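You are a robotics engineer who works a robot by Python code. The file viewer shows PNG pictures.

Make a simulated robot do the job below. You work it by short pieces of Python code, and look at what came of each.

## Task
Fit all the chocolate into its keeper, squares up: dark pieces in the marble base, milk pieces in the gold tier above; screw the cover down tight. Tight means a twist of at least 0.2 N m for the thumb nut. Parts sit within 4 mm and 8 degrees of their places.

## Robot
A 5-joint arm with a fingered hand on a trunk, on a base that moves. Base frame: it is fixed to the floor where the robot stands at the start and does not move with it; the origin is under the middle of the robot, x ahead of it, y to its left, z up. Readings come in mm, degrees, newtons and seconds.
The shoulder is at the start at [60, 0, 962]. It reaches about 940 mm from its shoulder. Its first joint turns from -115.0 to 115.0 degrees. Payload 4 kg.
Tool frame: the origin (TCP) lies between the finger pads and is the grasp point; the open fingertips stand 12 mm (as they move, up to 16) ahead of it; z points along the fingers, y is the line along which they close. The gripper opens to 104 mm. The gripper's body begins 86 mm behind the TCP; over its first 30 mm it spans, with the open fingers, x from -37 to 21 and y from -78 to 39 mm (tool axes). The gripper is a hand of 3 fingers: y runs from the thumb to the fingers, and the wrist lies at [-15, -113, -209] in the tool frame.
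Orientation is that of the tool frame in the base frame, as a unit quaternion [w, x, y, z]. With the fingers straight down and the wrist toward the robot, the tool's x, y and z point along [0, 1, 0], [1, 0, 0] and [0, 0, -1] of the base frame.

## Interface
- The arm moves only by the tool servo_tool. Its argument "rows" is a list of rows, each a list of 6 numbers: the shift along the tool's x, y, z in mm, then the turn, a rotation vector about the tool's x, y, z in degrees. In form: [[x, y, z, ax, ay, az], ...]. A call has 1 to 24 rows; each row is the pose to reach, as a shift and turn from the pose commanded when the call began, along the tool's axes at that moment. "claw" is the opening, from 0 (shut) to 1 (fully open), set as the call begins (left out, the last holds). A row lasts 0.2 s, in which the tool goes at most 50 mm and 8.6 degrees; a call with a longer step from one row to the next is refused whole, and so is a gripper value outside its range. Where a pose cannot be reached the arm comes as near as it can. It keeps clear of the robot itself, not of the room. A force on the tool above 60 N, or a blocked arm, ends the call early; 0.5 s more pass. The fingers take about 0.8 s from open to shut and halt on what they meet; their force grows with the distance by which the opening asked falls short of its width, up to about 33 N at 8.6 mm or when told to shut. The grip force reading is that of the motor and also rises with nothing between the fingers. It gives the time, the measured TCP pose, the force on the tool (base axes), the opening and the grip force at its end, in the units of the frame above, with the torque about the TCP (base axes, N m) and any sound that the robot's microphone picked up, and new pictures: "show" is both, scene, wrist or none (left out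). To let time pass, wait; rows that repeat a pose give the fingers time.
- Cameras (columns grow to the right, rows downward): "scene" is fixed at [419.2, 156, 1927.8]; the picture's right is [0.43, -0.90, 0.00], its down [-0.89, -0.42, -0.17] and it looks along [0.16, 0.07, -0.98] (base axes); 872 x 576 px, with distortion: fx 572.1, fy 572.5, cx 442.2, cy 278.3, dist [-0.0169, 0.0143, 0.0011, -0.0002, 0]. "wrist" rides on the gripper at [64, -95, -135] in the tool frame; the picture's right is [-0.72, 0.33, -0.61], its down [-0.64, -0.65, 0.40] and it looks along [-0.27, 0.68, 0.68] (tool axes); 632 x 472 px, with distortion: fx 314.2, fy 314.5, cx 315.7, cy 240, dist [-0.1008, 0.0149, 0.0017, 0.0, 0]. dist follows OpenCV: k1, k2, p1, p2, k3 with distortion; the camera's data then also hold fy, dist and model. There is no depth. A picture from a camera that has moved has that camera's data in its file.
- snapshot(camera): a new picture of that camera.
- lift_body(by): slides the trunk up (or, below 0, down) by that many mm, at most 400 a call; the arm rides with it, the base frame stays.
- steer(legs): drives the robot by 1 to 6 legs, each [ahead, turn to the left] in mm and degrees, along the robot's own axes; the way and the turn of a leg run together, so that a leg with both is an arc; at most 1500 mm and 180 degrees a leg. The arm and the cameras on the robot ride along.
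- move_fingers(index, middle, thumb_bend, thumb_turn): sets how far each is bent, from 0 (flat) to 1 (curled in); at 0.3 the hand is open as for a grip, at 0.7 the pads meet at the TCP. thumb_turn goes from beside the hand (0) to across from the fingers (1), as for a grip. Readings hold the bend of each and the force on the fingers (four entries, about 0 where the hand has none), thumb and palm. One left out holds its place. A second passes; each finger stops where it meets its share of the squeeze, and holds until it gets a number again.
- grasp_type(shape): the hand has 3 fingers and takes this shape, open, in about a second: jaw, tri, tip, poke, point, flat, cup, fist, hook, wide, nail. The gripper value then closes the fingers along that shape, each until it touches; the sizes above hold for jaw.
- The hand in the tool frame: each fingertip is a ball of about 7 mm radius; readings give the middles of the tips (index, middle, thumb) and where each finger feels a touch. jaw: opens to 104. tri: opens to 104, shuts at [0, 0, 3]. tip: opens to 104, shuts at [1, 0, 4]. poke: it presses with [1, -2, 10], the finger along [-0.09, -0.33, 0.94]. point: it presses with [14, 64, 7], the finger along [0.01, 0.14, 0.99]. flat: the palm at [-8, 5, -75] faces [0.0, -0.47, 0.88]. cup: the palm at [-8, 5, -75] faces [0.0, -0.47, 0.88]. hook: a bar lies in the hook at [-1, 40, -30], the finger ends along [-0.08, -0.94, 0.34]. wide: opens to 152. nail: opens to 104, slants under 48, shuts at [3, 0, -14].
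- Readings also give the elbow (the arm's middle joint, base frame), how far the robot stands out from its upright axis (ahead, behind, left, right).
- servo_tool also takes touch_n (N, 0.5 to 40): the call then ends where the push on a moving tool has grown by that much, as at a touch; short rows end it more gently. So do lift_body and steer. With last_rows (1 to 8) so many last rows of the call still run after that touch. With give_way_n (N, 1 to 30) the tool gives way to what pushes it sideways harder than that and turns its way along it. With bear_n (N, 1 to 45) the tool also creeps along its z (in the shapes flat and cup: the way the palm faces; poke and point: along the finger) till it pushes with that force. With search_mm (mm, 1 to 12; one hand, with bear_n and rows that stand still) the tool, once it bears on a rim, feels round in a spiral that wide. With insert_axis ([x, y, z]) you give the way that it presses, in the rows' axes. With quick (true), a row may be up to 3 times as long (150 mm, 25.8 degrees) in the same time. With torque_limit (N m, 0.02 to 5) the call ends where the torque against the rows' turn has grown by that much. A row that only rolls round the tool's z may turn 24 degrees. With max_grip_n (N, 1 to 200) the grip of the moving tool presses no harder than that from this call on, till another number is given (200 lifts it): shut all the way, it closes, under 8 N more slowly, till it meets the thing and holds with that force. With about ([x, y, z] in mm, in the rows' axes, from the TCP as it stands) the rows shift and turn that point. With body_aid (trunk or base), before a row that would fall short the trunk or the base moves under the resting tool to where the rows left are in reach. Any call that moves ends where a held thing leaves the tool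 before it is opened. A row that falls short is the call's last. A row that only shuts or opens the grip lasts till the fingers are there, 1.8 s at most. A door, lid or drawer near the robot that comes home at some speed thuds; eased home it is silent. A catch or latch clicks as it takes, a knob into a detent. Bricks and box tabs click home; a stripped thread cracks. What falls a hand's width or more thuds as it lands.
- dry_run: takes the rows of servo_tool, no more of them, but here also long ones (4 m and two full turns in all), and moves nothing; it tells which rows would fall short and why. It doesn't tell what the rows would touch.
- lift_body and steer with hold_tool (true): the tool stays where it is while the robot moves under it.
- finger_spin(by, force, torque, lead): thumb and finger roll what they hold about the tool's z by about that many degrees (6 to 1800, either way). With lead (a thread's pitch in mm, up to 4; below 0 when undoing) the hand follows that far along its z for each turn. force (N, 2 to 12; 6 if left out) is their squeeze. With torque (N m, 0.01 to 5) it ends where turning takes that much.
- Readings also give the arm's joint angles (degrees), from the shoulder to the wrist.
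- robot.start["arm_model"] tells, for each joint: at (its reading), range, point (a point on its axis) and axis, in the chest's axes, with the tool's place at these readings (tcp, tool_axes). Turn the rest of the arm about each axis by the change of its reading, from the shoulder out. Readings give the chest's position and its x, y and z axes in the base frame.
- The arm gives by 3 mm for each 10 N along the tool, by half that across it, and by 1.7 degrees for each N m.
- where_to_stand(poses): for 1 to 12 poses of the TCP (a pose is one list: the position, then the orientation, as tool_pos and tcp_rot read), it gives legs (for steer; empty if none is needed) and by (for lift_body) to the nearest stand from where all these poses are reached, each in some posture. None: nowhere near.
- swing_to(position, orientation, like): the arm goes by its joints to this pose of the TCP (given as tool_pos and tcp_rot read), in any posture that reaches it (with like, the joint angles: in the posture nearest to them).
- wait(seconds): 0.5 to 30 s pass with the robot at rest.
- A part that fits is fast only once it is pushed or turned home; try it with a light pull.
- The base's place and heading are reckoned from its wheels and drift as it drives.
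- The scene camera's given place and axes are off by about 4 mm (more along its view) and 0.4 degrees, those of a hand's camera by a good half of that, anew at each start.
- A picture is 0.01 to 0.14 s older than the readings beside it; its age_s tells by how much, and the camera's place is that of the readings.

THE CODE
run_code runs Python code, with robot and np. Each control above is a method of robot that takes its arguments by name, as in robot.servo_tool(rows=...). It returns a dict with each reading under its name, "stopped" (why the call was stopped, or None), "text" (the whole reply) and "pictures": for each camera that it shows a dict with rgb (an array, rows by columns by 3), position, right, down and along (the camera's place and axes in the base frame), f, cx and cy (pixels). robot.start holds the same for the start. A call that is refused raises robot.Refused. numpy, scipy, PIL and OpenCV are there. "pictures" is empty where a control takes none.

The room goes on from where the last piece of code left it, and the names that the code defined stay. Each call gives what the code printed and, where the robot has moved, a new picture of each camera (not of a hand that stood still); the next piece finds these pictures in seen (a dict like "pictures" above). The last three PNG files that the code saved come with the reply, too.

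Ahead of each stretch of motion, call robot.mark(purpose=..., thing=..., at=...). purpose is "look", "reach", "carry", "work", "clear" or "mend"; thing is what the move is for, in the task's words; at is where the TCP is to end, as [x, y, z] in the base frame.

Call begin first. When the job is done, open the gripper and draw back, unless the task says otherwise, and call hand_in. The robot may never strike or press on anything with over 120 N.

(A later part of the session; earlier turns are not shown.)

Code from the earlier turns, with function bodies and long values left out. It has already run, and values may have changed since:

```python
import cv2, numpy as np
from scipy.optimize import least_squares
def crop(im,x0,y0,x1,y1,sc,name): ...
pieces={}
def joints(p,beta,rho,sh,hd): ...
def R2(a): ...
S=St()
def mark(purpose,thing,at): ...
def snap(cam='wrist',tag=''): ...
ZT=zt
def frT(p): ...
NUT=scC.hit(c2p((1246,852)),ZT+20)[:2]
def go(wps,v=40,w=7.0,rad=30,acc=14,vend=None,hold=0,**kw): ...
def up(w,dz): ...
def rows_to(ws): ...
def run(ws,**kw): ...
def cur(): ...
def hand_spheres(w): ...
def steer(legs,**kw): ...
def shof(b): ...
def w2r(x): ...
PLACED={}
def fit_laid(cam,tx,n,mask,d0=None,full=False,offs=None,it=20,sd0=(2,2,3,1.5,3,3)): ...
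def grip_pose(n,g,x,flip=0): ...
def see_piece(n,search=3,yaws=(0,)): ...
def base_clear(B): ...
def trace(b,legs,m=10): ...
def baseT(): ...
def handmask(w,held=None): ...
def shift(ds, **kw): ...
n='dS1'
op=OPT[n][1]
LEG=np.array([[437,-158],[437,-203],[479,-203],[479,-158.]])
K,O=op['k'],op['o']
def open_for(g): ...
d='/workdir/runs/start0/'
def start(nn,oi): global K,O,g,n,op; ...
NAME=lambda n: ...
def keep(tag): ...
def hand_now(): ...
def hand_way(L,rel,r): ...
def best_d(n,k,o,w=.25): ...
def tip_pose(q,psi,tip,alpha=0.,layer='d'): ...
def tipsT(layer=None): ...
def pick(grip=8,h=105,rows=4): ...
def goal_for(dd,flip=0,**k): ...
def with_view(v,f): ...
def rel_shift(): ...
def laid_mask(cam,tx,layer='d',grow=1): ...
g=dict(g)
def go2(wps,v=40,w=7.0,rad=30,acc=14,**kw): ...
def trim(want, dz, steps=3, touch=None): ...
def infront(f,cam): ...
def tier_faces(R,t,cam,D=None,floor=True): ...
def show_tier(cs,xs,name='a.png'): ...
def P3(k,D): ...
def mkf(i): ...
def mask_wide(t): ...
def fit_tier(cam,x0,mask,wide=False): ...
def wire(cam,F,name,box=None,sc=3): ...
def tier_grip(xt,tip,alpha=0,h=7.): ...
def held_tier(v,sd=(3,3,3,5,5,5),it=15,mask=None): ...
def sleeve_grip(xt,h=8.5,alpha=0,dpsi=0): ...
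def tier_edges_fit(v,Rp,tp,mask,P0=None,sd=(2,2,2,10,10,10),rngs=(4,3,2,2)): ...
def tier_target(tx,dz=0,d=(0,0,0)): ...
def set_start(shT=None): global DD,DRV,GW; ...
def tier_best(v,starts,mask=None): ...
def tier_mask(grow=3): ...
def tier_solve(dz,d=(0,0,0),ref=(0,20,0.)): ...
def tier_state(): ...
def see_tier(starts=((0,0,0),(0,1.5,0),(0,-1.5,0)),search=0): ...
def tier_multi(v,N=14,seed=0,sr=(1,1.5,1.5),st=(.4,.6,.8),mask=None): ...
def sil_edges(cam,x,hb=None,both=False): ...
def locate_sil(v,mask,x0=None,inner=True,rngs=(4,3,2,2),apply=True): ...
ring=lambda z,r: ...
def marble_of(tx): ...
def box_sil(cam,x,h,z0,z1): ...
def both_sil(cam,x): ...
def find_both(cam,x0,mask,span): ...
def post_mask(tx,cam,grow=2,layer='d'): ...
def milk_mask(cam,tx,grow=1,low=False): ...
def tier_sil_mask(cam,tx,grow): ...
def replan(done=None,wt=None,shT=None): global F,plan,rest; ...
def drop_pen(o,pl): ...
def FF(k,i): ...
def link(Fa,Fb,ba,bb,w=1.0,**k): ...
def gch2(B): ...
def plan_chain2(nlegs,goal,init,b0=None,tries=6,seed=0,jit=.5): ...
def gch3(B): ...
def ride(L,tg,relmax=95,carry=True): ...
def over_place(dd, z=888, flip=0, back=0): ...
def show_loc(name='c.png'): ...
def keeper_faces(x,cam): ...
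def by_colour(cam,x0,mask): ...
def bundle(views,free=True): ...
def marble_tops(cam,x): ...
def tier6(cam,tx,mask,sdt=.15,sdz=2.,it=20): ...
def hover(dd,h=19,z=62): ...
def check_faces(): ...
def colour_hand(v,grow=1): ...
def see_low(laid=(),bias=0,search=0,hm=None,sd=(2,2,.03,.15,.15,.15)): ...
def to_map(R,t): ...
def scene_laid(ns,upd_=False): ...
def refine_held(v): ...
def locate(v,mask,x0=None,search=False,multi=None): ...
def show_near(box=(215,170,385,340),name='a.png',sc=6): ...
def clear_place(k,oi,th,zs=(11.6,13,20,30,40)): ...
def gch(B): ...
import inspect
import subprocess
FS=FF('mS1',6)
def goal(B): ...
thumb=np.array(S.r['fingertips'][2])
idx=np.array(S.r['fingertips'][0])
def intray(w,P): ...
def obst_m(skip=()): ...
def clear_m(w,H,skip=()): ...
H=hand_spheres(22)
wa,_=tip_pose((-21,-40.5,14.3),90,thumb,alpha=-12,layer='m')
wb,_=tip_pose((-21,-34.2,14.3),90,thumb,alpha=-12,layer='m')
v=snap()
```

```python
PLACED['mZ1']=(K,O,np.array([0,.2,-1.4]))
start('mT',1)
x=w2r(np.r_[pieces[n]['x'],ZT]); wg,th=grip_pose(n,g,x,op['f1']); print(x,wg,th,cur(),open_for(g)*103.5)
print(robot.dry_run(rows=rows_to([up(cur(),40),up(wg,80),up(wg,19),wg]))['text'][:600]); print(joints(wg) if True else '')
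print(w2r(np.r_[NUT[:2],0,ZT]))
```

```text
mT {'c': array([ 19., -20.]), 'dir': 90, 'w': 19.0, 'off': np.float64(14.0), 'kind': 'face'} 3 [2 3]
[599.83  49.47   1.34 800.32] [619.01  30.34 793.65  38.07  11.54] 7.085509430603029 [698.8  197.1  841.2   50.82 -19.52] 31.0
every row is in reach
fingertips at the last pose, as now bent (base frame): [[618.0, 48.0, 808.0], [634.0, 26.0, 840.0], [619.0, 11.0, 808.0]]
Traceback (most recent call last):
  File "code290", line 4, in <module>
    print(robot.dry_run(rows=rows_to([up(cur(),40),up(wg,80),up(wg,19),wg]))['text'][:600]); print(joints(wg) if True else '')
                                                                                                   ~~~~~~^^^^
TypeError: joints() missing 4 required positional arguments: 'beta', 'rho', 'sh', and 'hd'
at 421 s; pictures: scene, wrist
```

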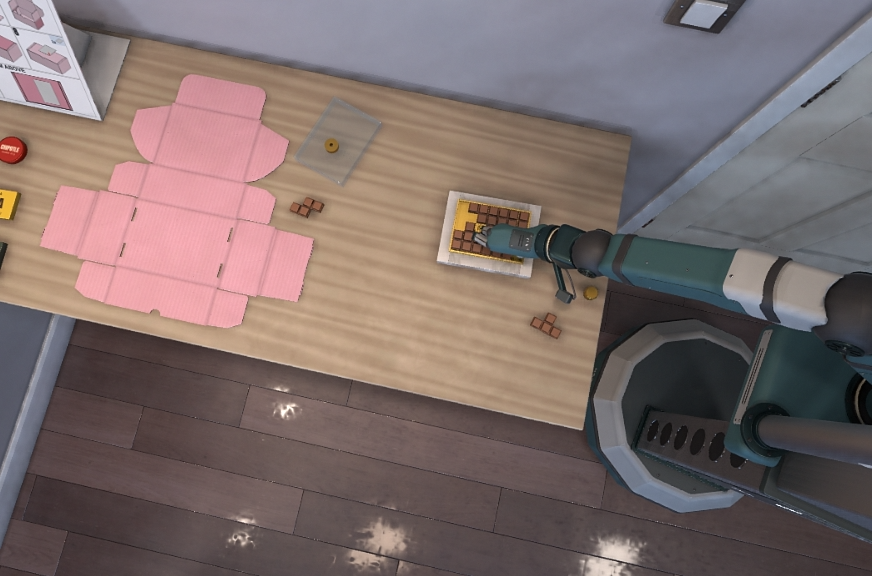

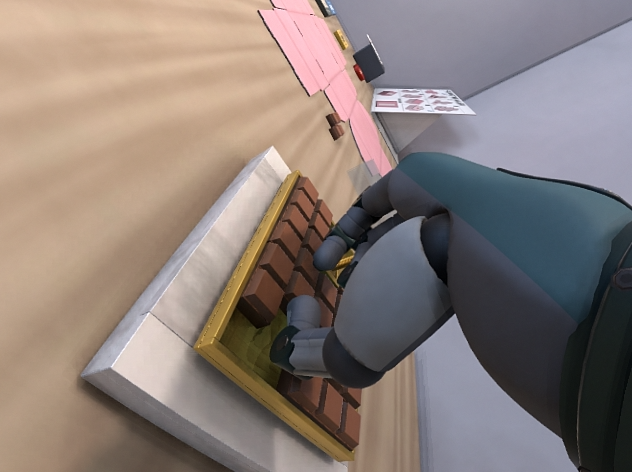

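```python
mark('reach',NAME(n),wg)
w0=cur(); wb_=w0+np.r_[R2(S.tx[2])@[0,-2.5],0,0,0]
go([up(wb_,10),up(wb_,52),up(wg,88),up(wg,19)],v=45,rad=35,acc=12,claw=open_for(g))
x=see_piece(n,5); wg,th=grip_pose(n,g,x,op['f1']); print(wg-cur(),th)
try: scene_laid(['mZ1','mP','mI','mS2','mZ2','mL'])
except Exception as e: print('err',e)
```

```text
t 423.1 p [619.1, 30.1, 813.4] az 100.6 b 38.2 rho 11.4 oop -0.16 F [-0.4, 0.6, 0.1] w 31.4 ff 0.1 stop None base [686.0, -527.8, 5.3] ch [684.3, -527.8, 1042.0]
  seen mT [-0.77 -1.13  0.1   1.11] res 3.6 tips [ 18.96   4.3   25.6   19.3  -43.42  26.93]
[ -0.83  -0.85 -18.64  -0.13   0.16] 7.077267589710145
  scene: tier [ 0.02  0.22 -0.01]
    mZ1 [-0.01  0.32 -1.87] was [ 0.   0.2 -1.4] 6.1
    mP [-0.31 -0.05 -1.02] was [-0.45  0.2  -0.8 ] 6.1
    mI [-0.03 -0.51 -0.87] was [ 0.  -0.2 -0.6] 6.1
    mS2 [ 0.4  -0.49 -0.83] was [ 0.3  -0.45 -0.7 ] 6.1
    mZ2 [ 0.3   0.44 -0.91] was [ 0.45  0.7  -0.45] 6.2
    mL [ 0.99  0.1  -0.45] was [ 0.7  0.2 -0.3] 6.8
at 423 s; pictures: scene, wrist, b.png, c.png
```

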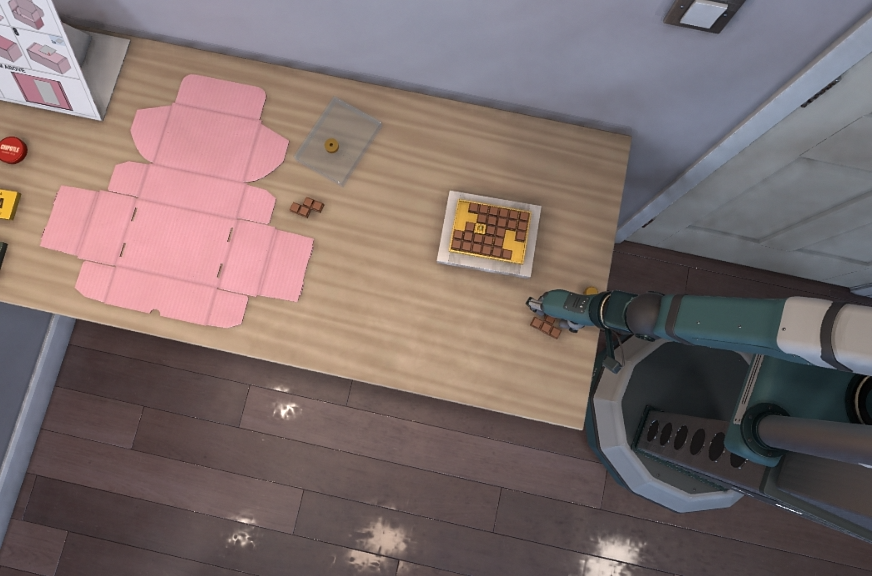

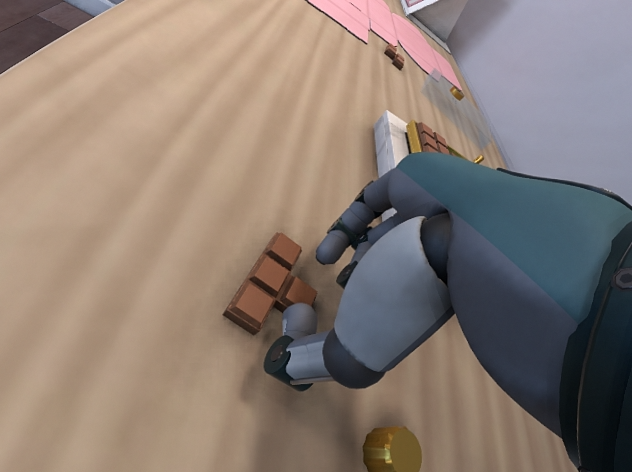

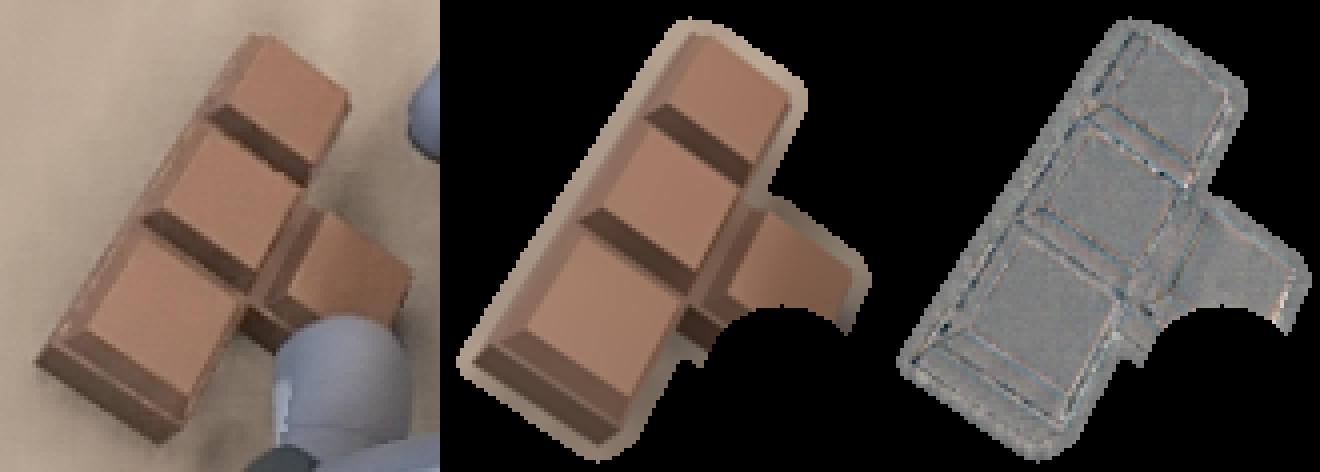

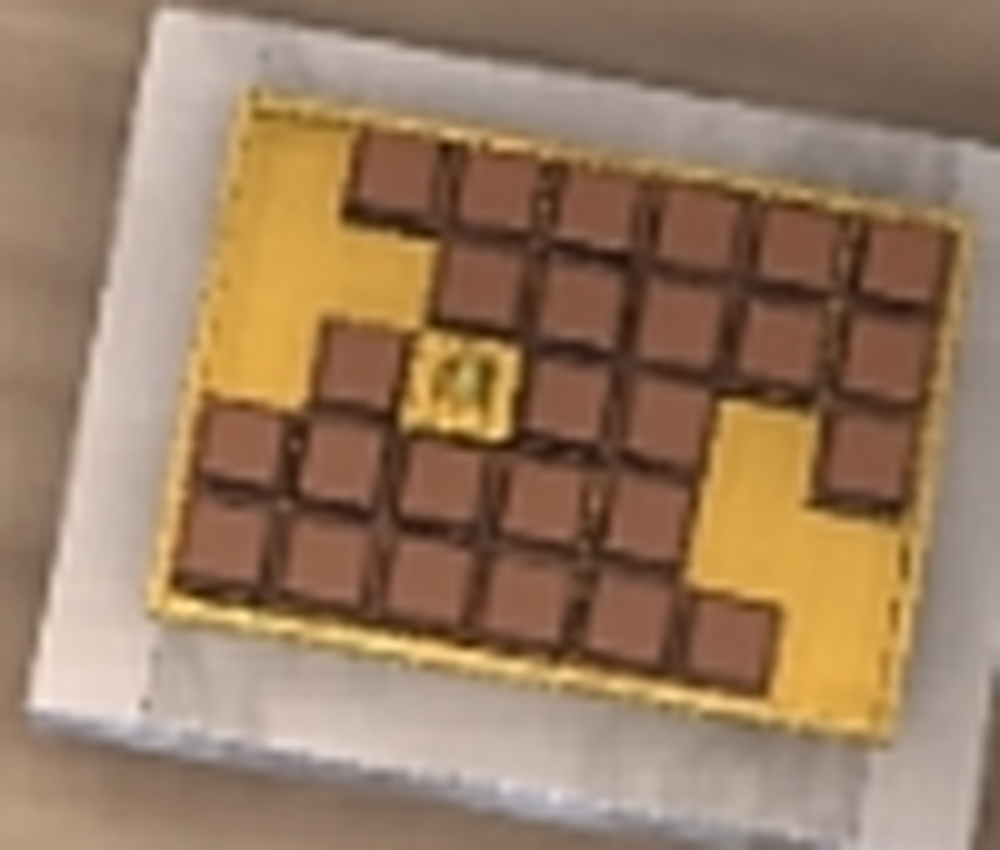

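```python
keep('nut2')
for k,v in dict(mZ1=(-.15,.3,-1.6),mP=(-.5,.05,-.9),mI=(-.15,-.4,-.75),mS2=(.2,-.45,-.8),mZ2=(.2,.5,-.7),mL=(.7,.15,-.4)).items(): PLACED[k]=(*PLACED[k][:2],np.array(v))
pick(10,h=96); refine_held(S.vheld); keep('nut3')
```

```text
touch at -1.9 [-0.4, -0.7, 3.5] [0.3, 0.0, 0.1, 0.1, 3.0, 0.0] [[5.0, 19.8, -5.6], None, [-2.0, -25.4, -8.4]] 
  closed 428.1 12.9 10.0 [12.9, 0.0, 0.0, 0.0, 10.8, 0.0] [[1.1, 9.2, -9.8], None, [1.7, -11.5, -12.3]] [0.01, 0.02, 2.68] None
  moved [ 0.21 -1.13 -1.96 -1.15] tips [ 16.23  -5.72   6.56  18.28 -34.68   7.76]
t 430.0 p [616.6, 30.3, 887.0] az 100.9 b 38.2 rho 11.5 oop -0.26 F [0.1, -0.1, 0.4] w 12.1 ff 10.3 stop None base [686.0, -527.8, 5.3] ch [684.3, -527.9, 1042.0]
  held shift [ 0.18  0.37 -0.38  1.56 -1.98  0.01] res 3.7 tips [ 16.37  -6.05   6.58  18.38 -35.03   6.96] [10.3, 10.4] [[1.6, 9.3, -11.7], None, [2.7, -9.2, -12.6]]
  refine [-0.05  0.06 -0.18  0.03 -0.31  0.13] 3.81
  refine [ 0.03 -0.02  0.18 -0.16  0.12 -0.06] 3.81
  tips [ 16.31  -6.06   6.53  18.37 -35.05   6.96]
at 430 s; pictures: scene, wrist, b.png
```

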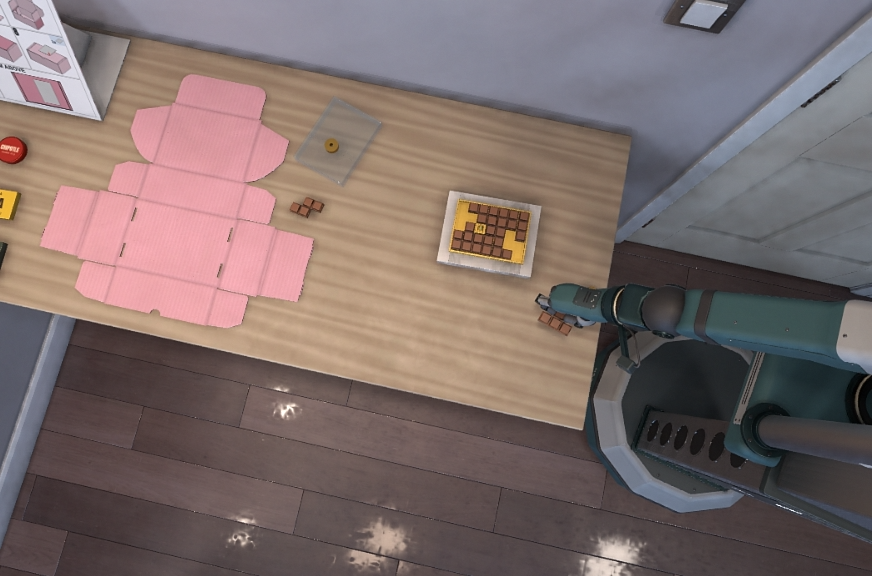

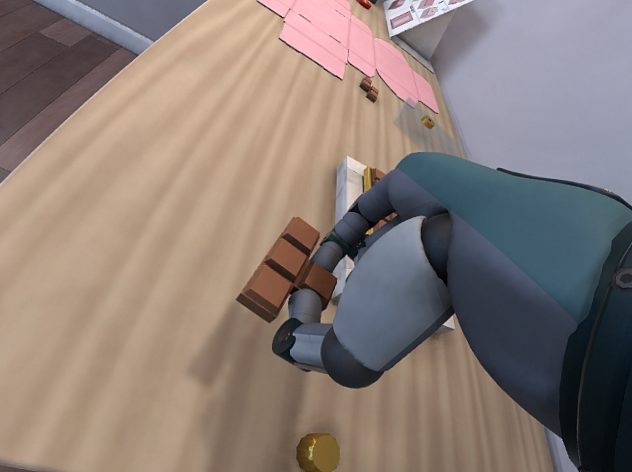

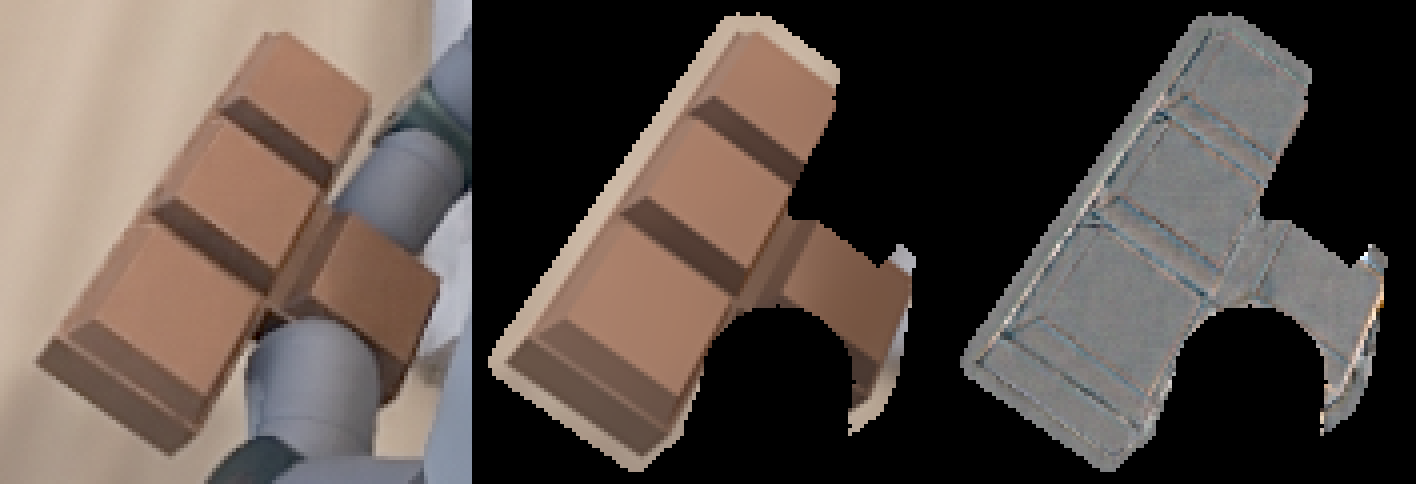

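```python
dd=best_d(n,K,O); gl,tg=goal_for(dd,relmax=95)
def goal(B): return np.r_[gl(B[0]),link(*FS,B[0],B[1])]
print(baseT()); res_=[]
for nl,init in [([1,2],[[-846,-97],[3,53],[-569,-71]]),([2,1],[[-347,-39],[-493,-58],[-480,0]]),([2,1],[[-600,-70],[-300,-10],[-480,0]]),([3,1],[[-310,-16],[-471,-81],[-100,15],[-480,0]])]:
    res_.append(plan_chain2(nl,goal,init,mg=6,tries=4))
for L,E,c in res_: print([np.round(F(shof(b)),1).tolist() for F,b in [(FS[0],E[0]),(FS[1],E[1])]])
```

```text
best [ 0.53  0.2  -0.4 ] {'x+': 0.73, 'y+': 0.96, 'post': 1.38, 'mS2': 0.93, 'mZ2': 0.88, 'mL': 0.7}
[ 503.53 -680.66  -11.65]
  cost 1050.9 [[-820.0, -82.0], [-49.0, -5.0], [-562.0, -2.0]] ends [[48.0, -82.0, -94.0], [145.0, 522.0, -100.0]] sh [[44.0, -142.0], [135.0, 462.0]] goal {0: -3.9, 3: 9.1, 5: 18.5, 7: 24.6} clear 6
  cost 5.6 [[-787.0, -89.0], [-15.0, 47.0], [-608.0, -77.0]] ends [[105.0, -77.0, -54.0], [128.0, 485.0, -131.0]] sh [[140.0, -125.0], [89.0, 440.0]] goal {} clear 6
  cost 5.6 [[-787.0, -89.0], [-15.0, 47.0], [-608.0, -77.0]] ends [[105.0, -77.0, -54.0], [128.0, 485.0, -131.0]] sh [[140.0, -125.0], [89.0, 440.0]] goal {} clear 6
  cost 6.1 [[-278.0, -32.0], [-509.0, -57.0], [-13.0, 46.0], [-608.0, -77.0]] ends [[105.0, -77.0, -54.0], [128.0, 485.0, -131.0]] sh [[140.0, -125.0], [89.0, 440.0]] goal {} clear 6
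[[-17.4, 746.0, 38.1], [-17.3, 646.4, -39.9]]
[[-14.5, 664.9, 41.2], [-14.5, 672.0, -36.7]]
[[-14.5, 664.9, 41.2], [-14.5, 672.0, -36.7]]
[[-14.5, 664.9, 41.2], [-14.5, 672.0, -36.7]]
at 430 s; pictures: none, as the robot has not moved
```

```python
L=res_[1][0][:2]
rel,r_=ride(L,tg); h=hand_now(); rel0=np.degrees(np.arctan2(h[1],h[0]-60)); r0=np.hypot(h[0]-60,h[1]); print(rel0,r0); hand_way(L,rel0,r0); print(tg)
for rr in [(85,620),(80,660),(75,700)]: print(rr); hand_way(L,*rr)
```

```text
ride (np.float64(0.4937932986973575), np.float64(95.0), np.int64(570))
  hand way [[628.0, -127.0], [655.0, -147.0], [668.0, -179.0], [670.0, -172.0], [670.0, -2.0], [620.0, 161.0]] max x 676 base clear 6
97.62129184794198 567.0941857948242
  hand way [[602.0, -127.0], [633.0, -134.0], [655.0, -155.0], [667.0, -146.0], [660.0, 23.0], [604.0, 182.0]] max x 670 base clear 6
[765.68  65.31]
(85, 620)
  hand way [[740.0, -99.0], [765.0, -182.0], [742.0, -266.0], [706.0, -281.0], [736.0, -96.0], [711.0, 90.0]] max x 765 base clear 6
(80, 660)
  hand way [[806.0, -79.0], [831.0, -200.0], [789.0, -317.0], [731.0, -345.0], [778.0, -150.0], [766.0, 50.0]] max x 831 base clear 6
(75, 700)
  hand way [[876.0, -67.0], [897.0, -227.0], [831.0, -374.0], [748.0, -415.0], [814.0, -212.0], [819.0, 2.0]] max x 900 base clear 6
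at 430 s; pictures: none, as the robot has not moved
```

```python
mark('carry',NAME(n),np.r_[w2r(np.r_[frT(tg),0,850])[:2],850].tolist())
steer(L); print(baseT(),S.r['finger forces'][0::4]); over_place(dd,z=888)
see_low([],search=30,sd=(2,2,.03,.5,.5,2)); show_loc(); print(baseT())
```

```text
t 437.9 p [687.6, 16.8, 887.0] az 30.5 b 38.2 rho 11.7 oop 0.07 F [0.5, 0.4, -0.4] w 12.1 ff 10.2 stop stopped in leg 1: the robot was blocked (the scanner: something stands in the base's way); the commanded pose is now the measured one base [183.9, -237.0, -64.6] ch [186.6, -235.0, 1042.0]
time_s: 437.9
tool_pos: [687.6, 16.8, 887.0]
tcp_rot: [-0.049, 0.563, 0.824, 0.04]
force: [0.5, 0.4, -0.4]
torque: [-0.01, -0.04, -0.06]
width: 12.1
finger_force: 10.2
shape: nail
bend: [0.73, 1.0, 0.5, 1.0]
finger forces: [12.1, 0.1, 0.0, 0.0, 10.1, 0.0]
fingertips: [[3.9, 12.9, -13.1], [-7.8, -1.4, -57.5], [3.1, -16.1, -14.8]]
touch: [[3.7, 8.5, -11.9], -, [3.2, -10.4, -15.1]]
joint angles: [-95.2, 25.6, 0.0, 112.6, 0.0, 3.7, 11.8]
elbow: [368.1, -198.4, 1331.6]
trunk travel left (down, up): [-555.0, 435.0]
robot x, y, heading: [183.9, -237.0, -64.6]
stands out: [286.0, 286.0, 618.0, 326.0]
chest position: [186.6, -235.0, 1042.0]
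chest axes: [[0.4289, -0.9034, 0.0], [0.9034, 0.4289, -0.0002], [0.0002, 0.0001, 1.0]]
stops so far: 1
stopped in leg 1: the robot was blocked (the scanner: something stands in the base's way); the commanded pose is now the measured one
[ 113.31 -254.97  -81.62] [12.1, 10.1]
  tilt 11.0 [715.47 263.22 888.    38.17  31.26]
t 439.5 p [714.5, 148.4, 889.1] az 38.7 b 37.8 rho 22.4 oop -0.05 F [0.0, -0.3, -0.7] w 12.0 ff 10.8 stop None base [183.9, -236.9, -64.6] ch [186.6, -234.8, 1042.0]
time_s: 439.5
tool_pos: [714.5, 148.4, 889.1]
tcp_rot: [-0.103, 0.564, 0.818, 0.057]
force: [0.0, -0.3, -0.7]
torque: [-0.01, -0.02, 0.0]
width: 12.0
finger_force: 10.8
shape: nail
bend: [0.73, 1.0, 0.5, 1.0]
finger forces: [12.1, 0.1, 0.0, 0.0, 10.2, 0.0]
fingertips: [[3.9, 12.9, -13.1], [-7.8, -1.4, -57.5], [3.1, -16.1, -14.8]]
touch: [[2.6, 9.2, -12.6], -, [2.3, -9.5, -15.5]]
joint angles: [-103.3, 38.7, 0.0, 89.7, 0.0, 13.8, 22.4]
elbow: [400.1, -138.4, 1281.0]
out of reach, approached as far as the arm can: row 6 (row 6: the arm would meet the robot's body; short by 33.0 mm and 2.0 degrees)
joints allow a turn about the tool's z of: [0.0, 0.0]
trunk travel left (down, up): [-555.0, 435.0]
robot x, y, heading: [183.9, -236.9, -64.6]
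stands out: [286.0, 286.0, 699.0, 326.0]
chest position: [186.6, -234.8, 1042.0]
chest axes: [[0.429, -0.9033, 0.0002], [0.9033, 0.429, -0.0004], [0.0002, 0.0003, 1.0]]
stops so far: 1
  held [ 0.06  0.14 -0.02 -1.99  0.03 -2.53] 4.00 [12.1, 10.2]
  tier moved [-13.44  13.19   0.81  -2.71] from colour [-0.26  0.01 -0.03 -0.02]
  est [ -31.14 -123.91   65.09] turn [4.4  1.2  1.21] z 63.0..66.8
  tips [  3.14 -80.81  69.78 -25.8  -82.52  71.91]
[ 118.28 -262.53  -82.41]
at 439 s; pictures: scene, wrist, b.png, a.png, c.png
```

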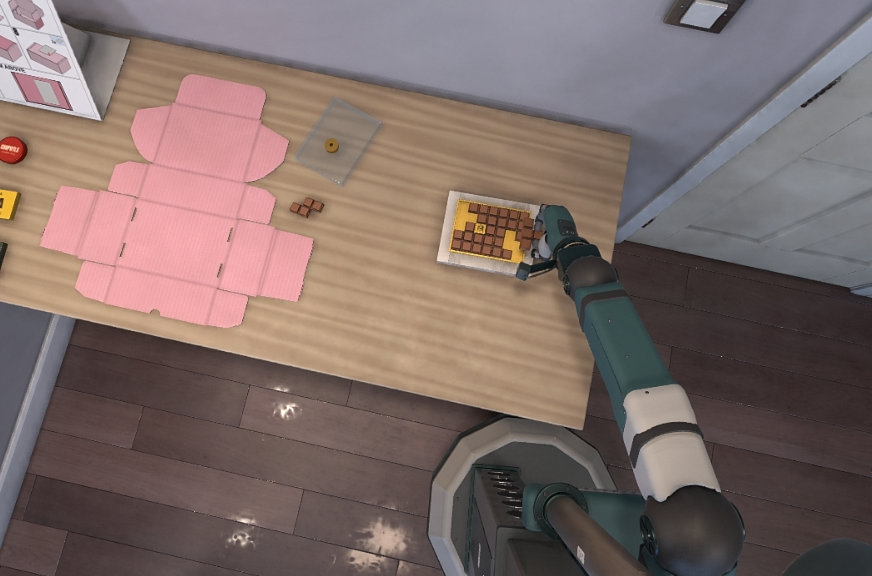

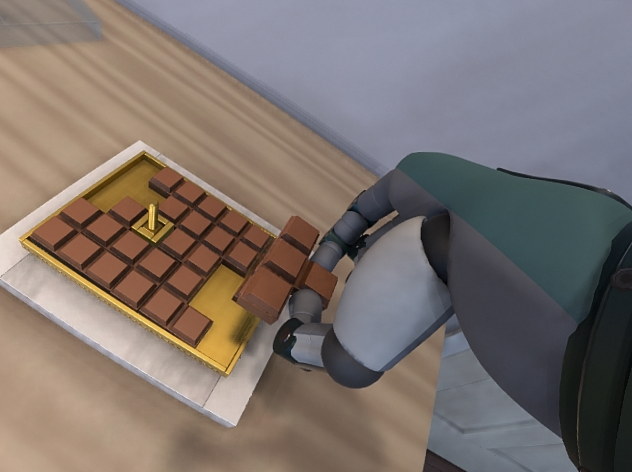

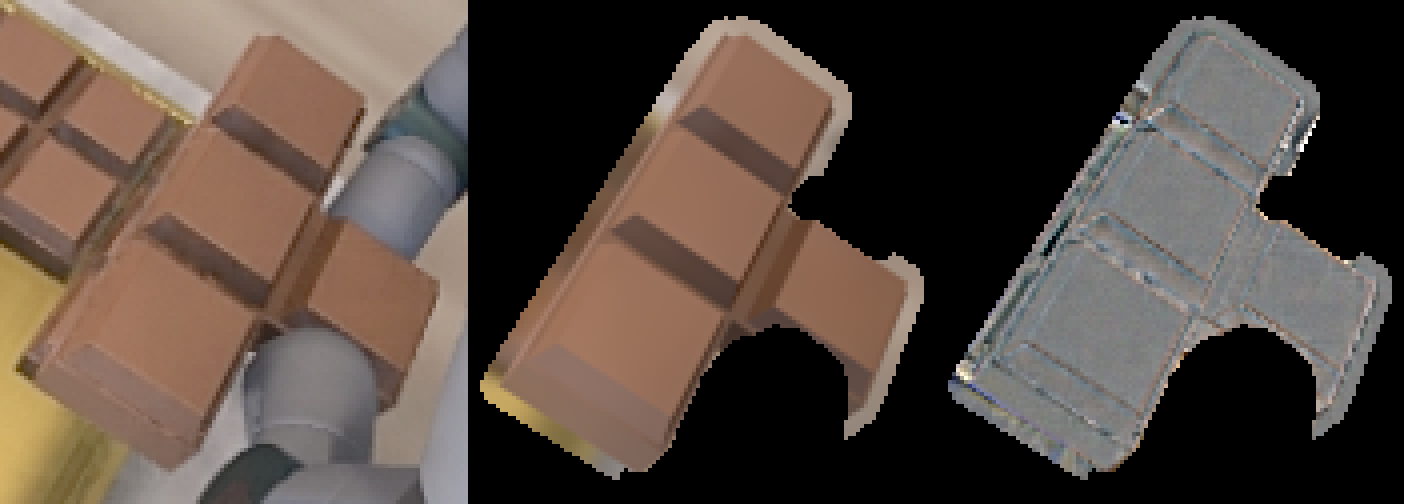

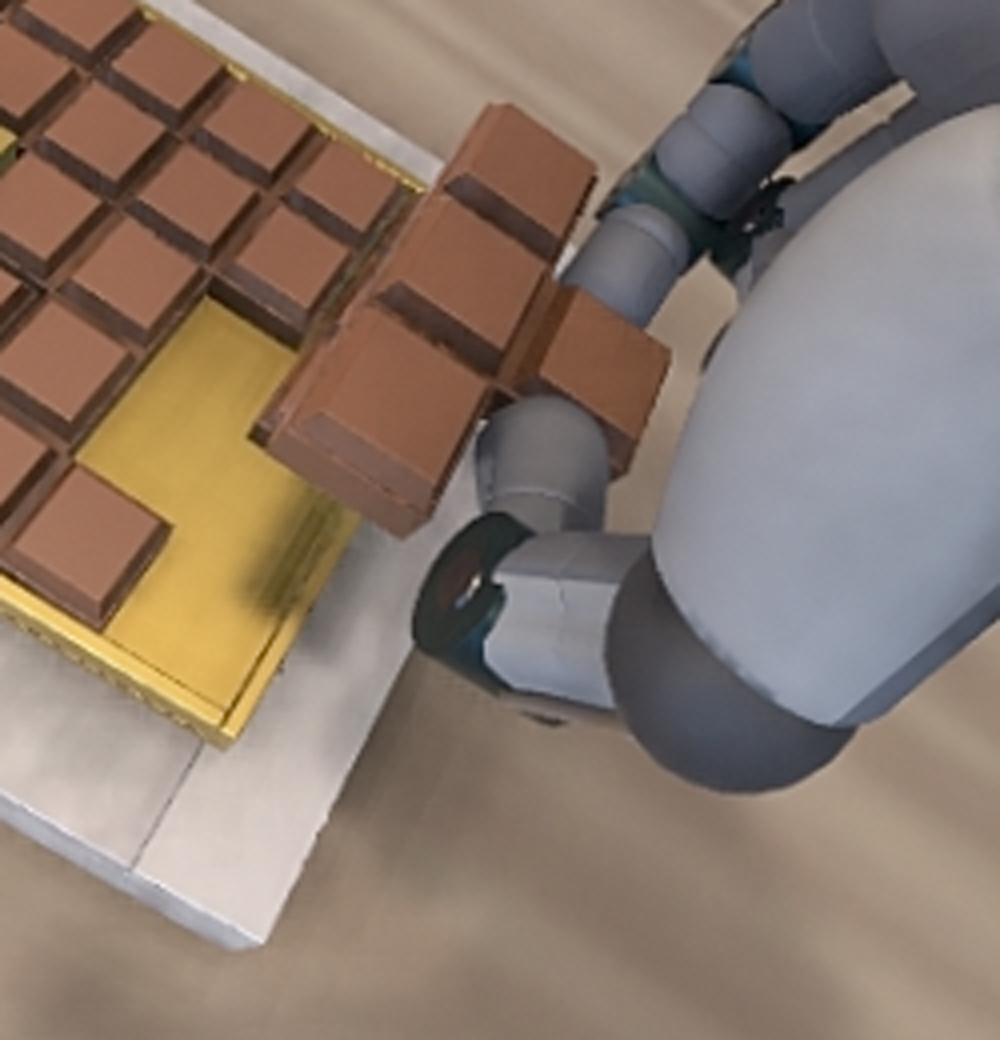

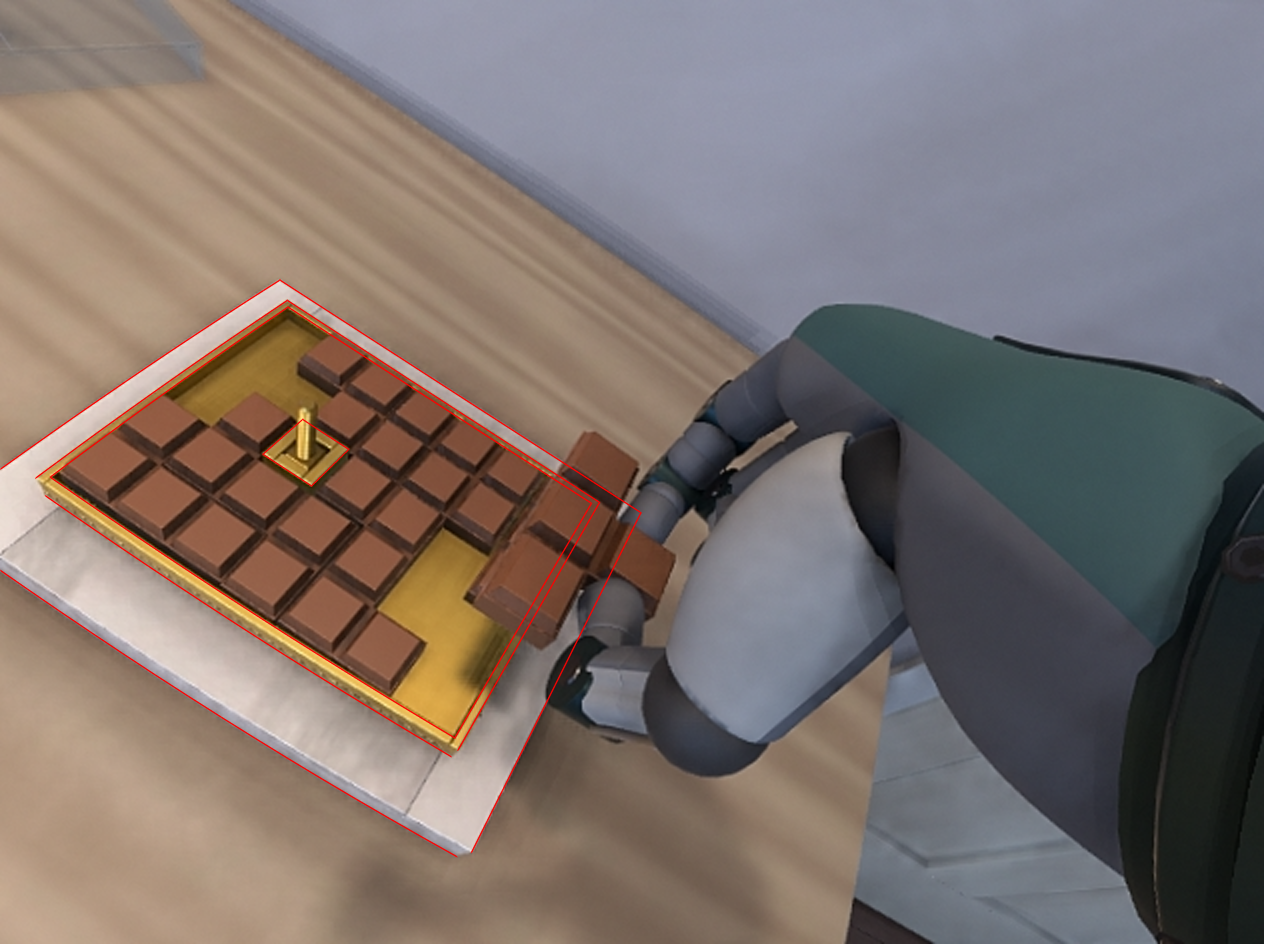

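```python
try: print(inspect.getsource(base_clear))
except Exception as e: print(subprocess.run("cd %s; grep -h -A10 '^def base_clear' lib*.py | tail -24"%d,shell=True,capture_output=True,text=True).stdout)
b=baseT(); print(b,base_clear(b[None]))
B=trace(b,[[-190,-21.5]]); print(B.round(1),base_clear(B).round(1))
B=trace(b,[[190,21.5]]); print(base_clear(B).round(1))
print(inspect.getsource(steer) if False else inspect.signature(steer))
```

```text
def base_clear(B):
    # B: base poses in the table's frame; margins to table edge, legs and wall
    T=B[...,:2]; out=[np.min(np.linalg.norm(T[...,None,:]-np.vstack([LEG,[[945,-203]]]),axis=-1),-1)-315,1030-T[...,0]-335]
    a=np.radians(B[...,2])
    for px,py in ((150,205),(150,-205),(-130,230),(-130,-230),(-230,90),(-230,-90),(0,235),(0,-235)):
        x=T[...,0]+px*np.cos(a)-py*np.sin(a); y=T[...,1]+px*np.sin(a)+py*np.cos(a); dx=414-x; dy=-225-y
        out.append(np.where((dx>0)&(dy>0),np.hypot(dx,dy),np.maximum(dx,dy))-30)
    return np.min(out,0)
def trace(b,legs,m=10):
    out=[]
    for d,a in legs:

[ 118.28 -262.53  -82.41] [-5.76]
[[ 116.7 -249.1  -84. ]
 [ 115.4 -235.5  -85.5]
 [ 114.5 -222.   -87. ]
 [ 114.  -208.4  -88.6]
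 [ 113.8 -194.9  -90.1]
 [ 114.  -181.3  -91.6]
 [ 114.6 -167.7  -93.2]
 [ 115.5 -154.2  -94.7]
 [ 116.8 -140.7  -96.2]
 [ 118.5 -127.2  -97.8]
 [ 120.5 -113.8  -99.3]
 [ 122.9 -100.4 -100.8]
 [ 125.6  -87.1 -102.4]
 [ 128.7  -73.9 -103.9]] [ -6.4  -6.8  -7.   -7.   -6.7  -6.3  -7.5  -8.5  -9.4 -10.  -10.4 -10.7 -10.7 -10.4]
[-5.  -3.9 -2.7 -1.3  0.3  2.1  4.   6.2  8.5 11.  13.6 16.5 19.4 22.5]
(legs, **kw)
at 439 s; pictures: none, as the robot has not moved
```

```python
print(LEG, np.linalg.norm(b[:2]-LEG,axis=-1))
refine_held(S.v)
gl,tg=goal_for(dd,relmax=93)
def goal(B): return np.r_[gl(B[0]),link(*FS,B[0],B[1])]
def plan3(nlegs,goal,init,tries=5,mg=10,seed=0,jit=.4):
    b0=baseT(); rs=np.random.RandomState(seed); N=sum(nlegs); m=len(trace(b0,[[1,1]])); ends=np.cumsum(nlegs)*m-1; c0=base_clear(b0[None])[0]
    def res(x):
        L=x.reshape(-1,2)*[100,20]; B=trace(b0,L); way=np.cumsum(np.r_[np.linalg.norm(B[0,:2]-b0[:2]),np.linalg.norm(np.diff(B[:,:2],axis=0),axis=1)])
        return np.r_[goal(B[ends]),np.minimum(base_clear(B)-np.minimum(mg,c0+way*.22),0)/1.,np.sqrt(np.hypot(L[:,0],20)/600),np.sqrt(np.hypot(L[:,1],5)/120)]
    x0=(np.array(init,float)/[100,20]).ravel()
    o=min([least_squares(res,x0+rs.randn(2*N)*jit*(i>0),max_nfev=150) for i in range(tries)],key=lambda o:o.cost); L=o.x.reshape(-1,2)*[100,20]; B=trace(b0,L); gr=goal(B[ends])
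    print('  cost %.1f'%(2*o.cost+.5*N),L.round().tolist(),'ends',B[ends].round().tolist(),'sh',[shof(b).round().tolist() for b in B[ends]],'goal',{i:round(float(v),1) for i,v in enumerate(gr) if abs(v)>.15},'clear',base_clear(B)[::4].round().tolist())
    return L,B[ends],2*o.cost+.5*N
res_=[plan3([1,1],goal,[[-170,25],[-600,-77]],mg=15),plan3([2,1],goal,[[0,20],[-170,5],[-600,-77]],mg=15),plan3([2,1],goal,[[-100,25],[-70,0],[-600,-77]],mg=15)]
```

```text
[[ 437. -158.]
 [ 437. -203.]
 [ 479. -203.]
 [ 479. -158.]] [335.43 324.24 365.6  375.56]
  refine [-0.01 -0.01 -0.14 -0.05  0.13 -0.04] 3.99
  refine [-0.01 -0.    0.03  0.04 -0.04  0.03] 3.98
  tips [ 16.81  -6.     5.81  17.76 -35.     7.45]
  cost 308.6 [[-208.0, 24.0], [-626.0, -82.0]] ends [[48.0, -68.0, -58.0], [136.0, 499.0, -140.0]] sh [[80.0, -119.0], [90.0, 460.0]] goal {0: -0.3, 5: 7.9, 7: 0.9, 10: 2.5, 12: 4.4, 15: -1.6} clear [-6.0, 4.0, 25.0, 59.0, 159.0, 167.0, 90.0]
  cost 147.6 [[-0.0, 8.0], [-212.0, 11.0], [-611.0, -71.0]] ends [[43.0, -65.0, -63.0], [132.0, 500.0, -135.0]] sh [[70.0, -119.0], [90.0, 458.0]] goal {0: -1.6, 5: 9.8, 7: 4.3, 10: 2.1, 12: 1.3, 15: -2.2} clear [-6.0, -6.0, -6.0, -6.0, 2.0, 22.0, 48.0, 103.0, 170.0, 124.0, 39.0]
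  cost 12.3 [[-1246.0, 218.0], [1194.0, -188.0], [-593.0, -80.0]] ends [[107.0, -58.0, -52.0], [129.0, 488.0, -132.0]] sh [[144.0, -105.0], [89.0, 443.0]] goal {10: 0.4, 12: 0.4, 15: -0.7} clear [13.0, 313.0, 590.0, 634.0, 656.0, 543.0, 260.0, 49.0, 140.0, 116.0, 37.0]
at 439 s; pictures: none, as the robot has not moved
```

```python
def plan3(nlegs,goal,init,tries=4,mg=10,seed=0,jit=.25,sl=.12):
    b0=baseT(); rs=np.random.RandomState(seed); N=sum(nlegs); m=len(trace(b0,[[1,1]])); ends=np.cumsum(nlegs)*m-1; c0=base_clear(b0[None])[0]
    def res(x):
        L=x.reshape(-1,2)*[100,20]; B=trace(b0,L); way=np.cumsum(np.r_[np.linalg.norm(B[0,:2]-b0[:2]),np.linalg.norm(np.diff(B[:,:2],axis=0),axis=1)])
        return np.r_[goal(B[ends]),np.minimum(base_clear(B)-np.minimum(mg,c0+way*sl),0)/1.,np.sqrt(np.hypot(L[:,0],20)/600),np.sqrt(np.hypot(L[:,1],5)/120)]
    x0=(np.array(init,float)/[100,20]).ravel()
    o=min([least_squares(res,x0+rs.randn(2*N)*jit*(i>0),max_nfev=150) for i in range(tries)],key=lambda o:o.cost); L=o.x.reshape(-1,2)*[100,20]; B=trace(b0,L); gr=goal(B[ends])
    print('  cost %.1f'%(2*o.cost+.5*N),L.round().tolist(),'ends',B[ends].round().tolist(),'sh',[shof(b).round().tolist() for b in B[ends]],'goal',{i:round(float(v),1) for i,v in enumerate(gr) if abs(v)>.15},'clear',base_clear(B)[::4].round().tolist())
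    return L,B[ends],2*o.cost+.5*N
res_=[plan3([3,1],goal,[[0,14],[-200,-38],[0,54],[-600,-77]],mg=8),plan3([2,1],goal,[[-60,25],[-150,-38],[-600,-77]],mg=8),plan3([2,1],goal,[[-400,40],[200,-10],[-600,-77]],mg=8),plan3([3,1],goal,[[0,14],[-250,0],[80,20],[-600,-77]],mg=8)]
```

```text
cost 4.8 [[-0.0, 9.0], [-208.0, -27.0], [-0.0, 45.0], [-597.0, -77.0]] ends [[106.0, -57.0, -55.0], [135.0, 496.0, -131.0]] sh [[140.0, -106.0], [96.0, 451.0]] goal {} clear [-6.0, -6.0, -6.0, -6.0, -0.0, 7.0, 12.0, 17.0, 17.0, 17.0, 17.0, 100.0, 132.0, 73.0]
  cost 102.1 [[-0.0, 2.0], [-211.0, 18.0], [-580.0, -68.0]] ends [[53.0, -62.0, -63.0], [123.0, 480.0, -131.0]] sh [[80.0, -116.0], [84.0, 435.0]] goal {0: -1.8, 5: 7.4, 7: 4.3, 10: 0.3, 12: 0.2, 15: -3.2} clear [-6.0, -6.0, -6.0, -6.0, -2.0, 14.0, 39.0, 92.0, 160.0, 121.0, 43.0]
  cost 7.6 [[-951.0, 105.0], [798.0, -77.0], [-591.0, -75.0]] ends [[115.0, -55.0, -54.0], [132.0, 495.0, -129.0]] sh [[150.0, -103.0], [94.0, 449.0]] goal {} clear [2.0, 170.0, 443.0, 692.0, 605.0, 391.0, 150.0, 42.0, 128.0, 107.0, 32.0]
  cost 4.8 [[-0.0, 9.0], [-207.0, -26.0], [-1.0, 45.0], [-597.0, -77.0]] ends [[105.0, -57.0, -55.0], [135.0, 496.0, -131.0]] sh [[140.0, -106.0], [96.0, 451.0]] goal {15: -0.2} clear [-6.0, -6.0, -6.0, -6.0, -0.0, 7.0, 12.0, 17.0, 17.0, 17.0, 17.0, 101.0, 132.0, 73.0]
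at 439 s; pictures: none, as the robot has not moved
```

```python
gl,tg=goal_for(dd,relmax=92)
def goal(B): return np.r_[gl(B[0]),link(*FS,B[1],B[2]),(B[0][2]+76)/2]
a=plan3([3,1,1],goal,[[0,9],[-208,-27],[0,24],[0,21],[-600,-77]],mg=9,tries=2)
L=a[0][:3].copy(); L[np.abs(L[:,0])<2,0]=0
h=hand_now(); rel0=np.degrees(np.arctan2(h[1],h[0]-60)); r0=np.hypot(h[0]-60,h[1]); print(rel0,r0); hand_way(L,rel0,r0); print(tg,L)
```

```text
cost 5.3 [[-0.0, 9.0], [-195.0, -24.0], [-16.0, 21.0], [10.0, 21.0], [-601.0, -77.0]] ends [[101.0, -53.0, -76.0], [105.0, -62.0, -55.0], [135.0, 494.0, -132.0]] sh [[116.0, -112.0], [140.0, -111.0], [95.0, 449.0]] goal {} clear [-6.0, -6.0, -6.0, -6.0, -0.0, 7.0, 12.0, 17.0, 18.0, 19.0, 21.0, 21.0, 19.0, 17.0, 49.0, 140.0, 111.0, 32.0]
105.65273759249331 665.9442620606858
  hand way [[738.0, -59.0], [717.0, -3.0], [707.0, 29.0], [740.0, -9.0], [746.0, 42.0], [708.0, 184.0]] max x 753 base clear -6
[765.09  65.25] [[   0.      9.26]
 [-194.97  -24.04]
 [ -16.5    21.21]]
at 439 s; pictures: none, as the robot has not moved
```

```python
mark('mend',NAME(n),np.r_[w2r(np.r_[frT(tg),0,850])[:2],888].tolist())
steer(L); print(baseT(),S.r['finger forces'][0::4],S.r['stopped'])
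if not S.r['stopped']:
    mark('carry',NAME(n),np.r_[w2r(np.r_[frT(tg),0,850])[:2],850].tolist())
    over_place(dd,z=888); see_low([],search=20,sd=(2,2,.03,.5,.5,2)); show_loc(); print(baseT())
```

```text
t 443.1 p [589.9, 396.9, 889.8] az 44.8 b 38.0 rho 22.4 oop 0.01 F [0.2, -0.1, 0.3] w 12.0 ff 9.5 stop None base [107.9, -39.8, -58.5] ch [106.0, -40.2, 1041.4]
[101.09 -52.6  -76.35] [11.7, 9.9] None
  tilt -0.0 [702.09 275.18 888.    37.76  14.66]
t 445.1 p [703.3, 272.5, 886.7] az 30.7 b 38.0 rho 14.4 oop 0.19 F [-0.3, 0.4, 0.1] w 12.0 ff 9.6 stop None base [107.9, -39.7, -58.6] ch [106.0, -40.4, 1041.4]
  held [ 0.35  0.14 -0.05  0.04 -1.06  2.7 ] 4.23 [11.8, 10.5]
  tier moved [ 0.38 -1.27  0.03  0.11] from colour [-0.41 -0.02  0.02 -0.17]
  est [ 1.66 -1.26 61.53] turn [-1.06  0.19 -3.05] z 61.2..62.0
  tips [34.7  41.68 67.49  6.89 41.48 69.28]
[101.02 -51.16 -76.42]
at 445 s; pictures: scene, wrist, b.png, a.png, c.png
```

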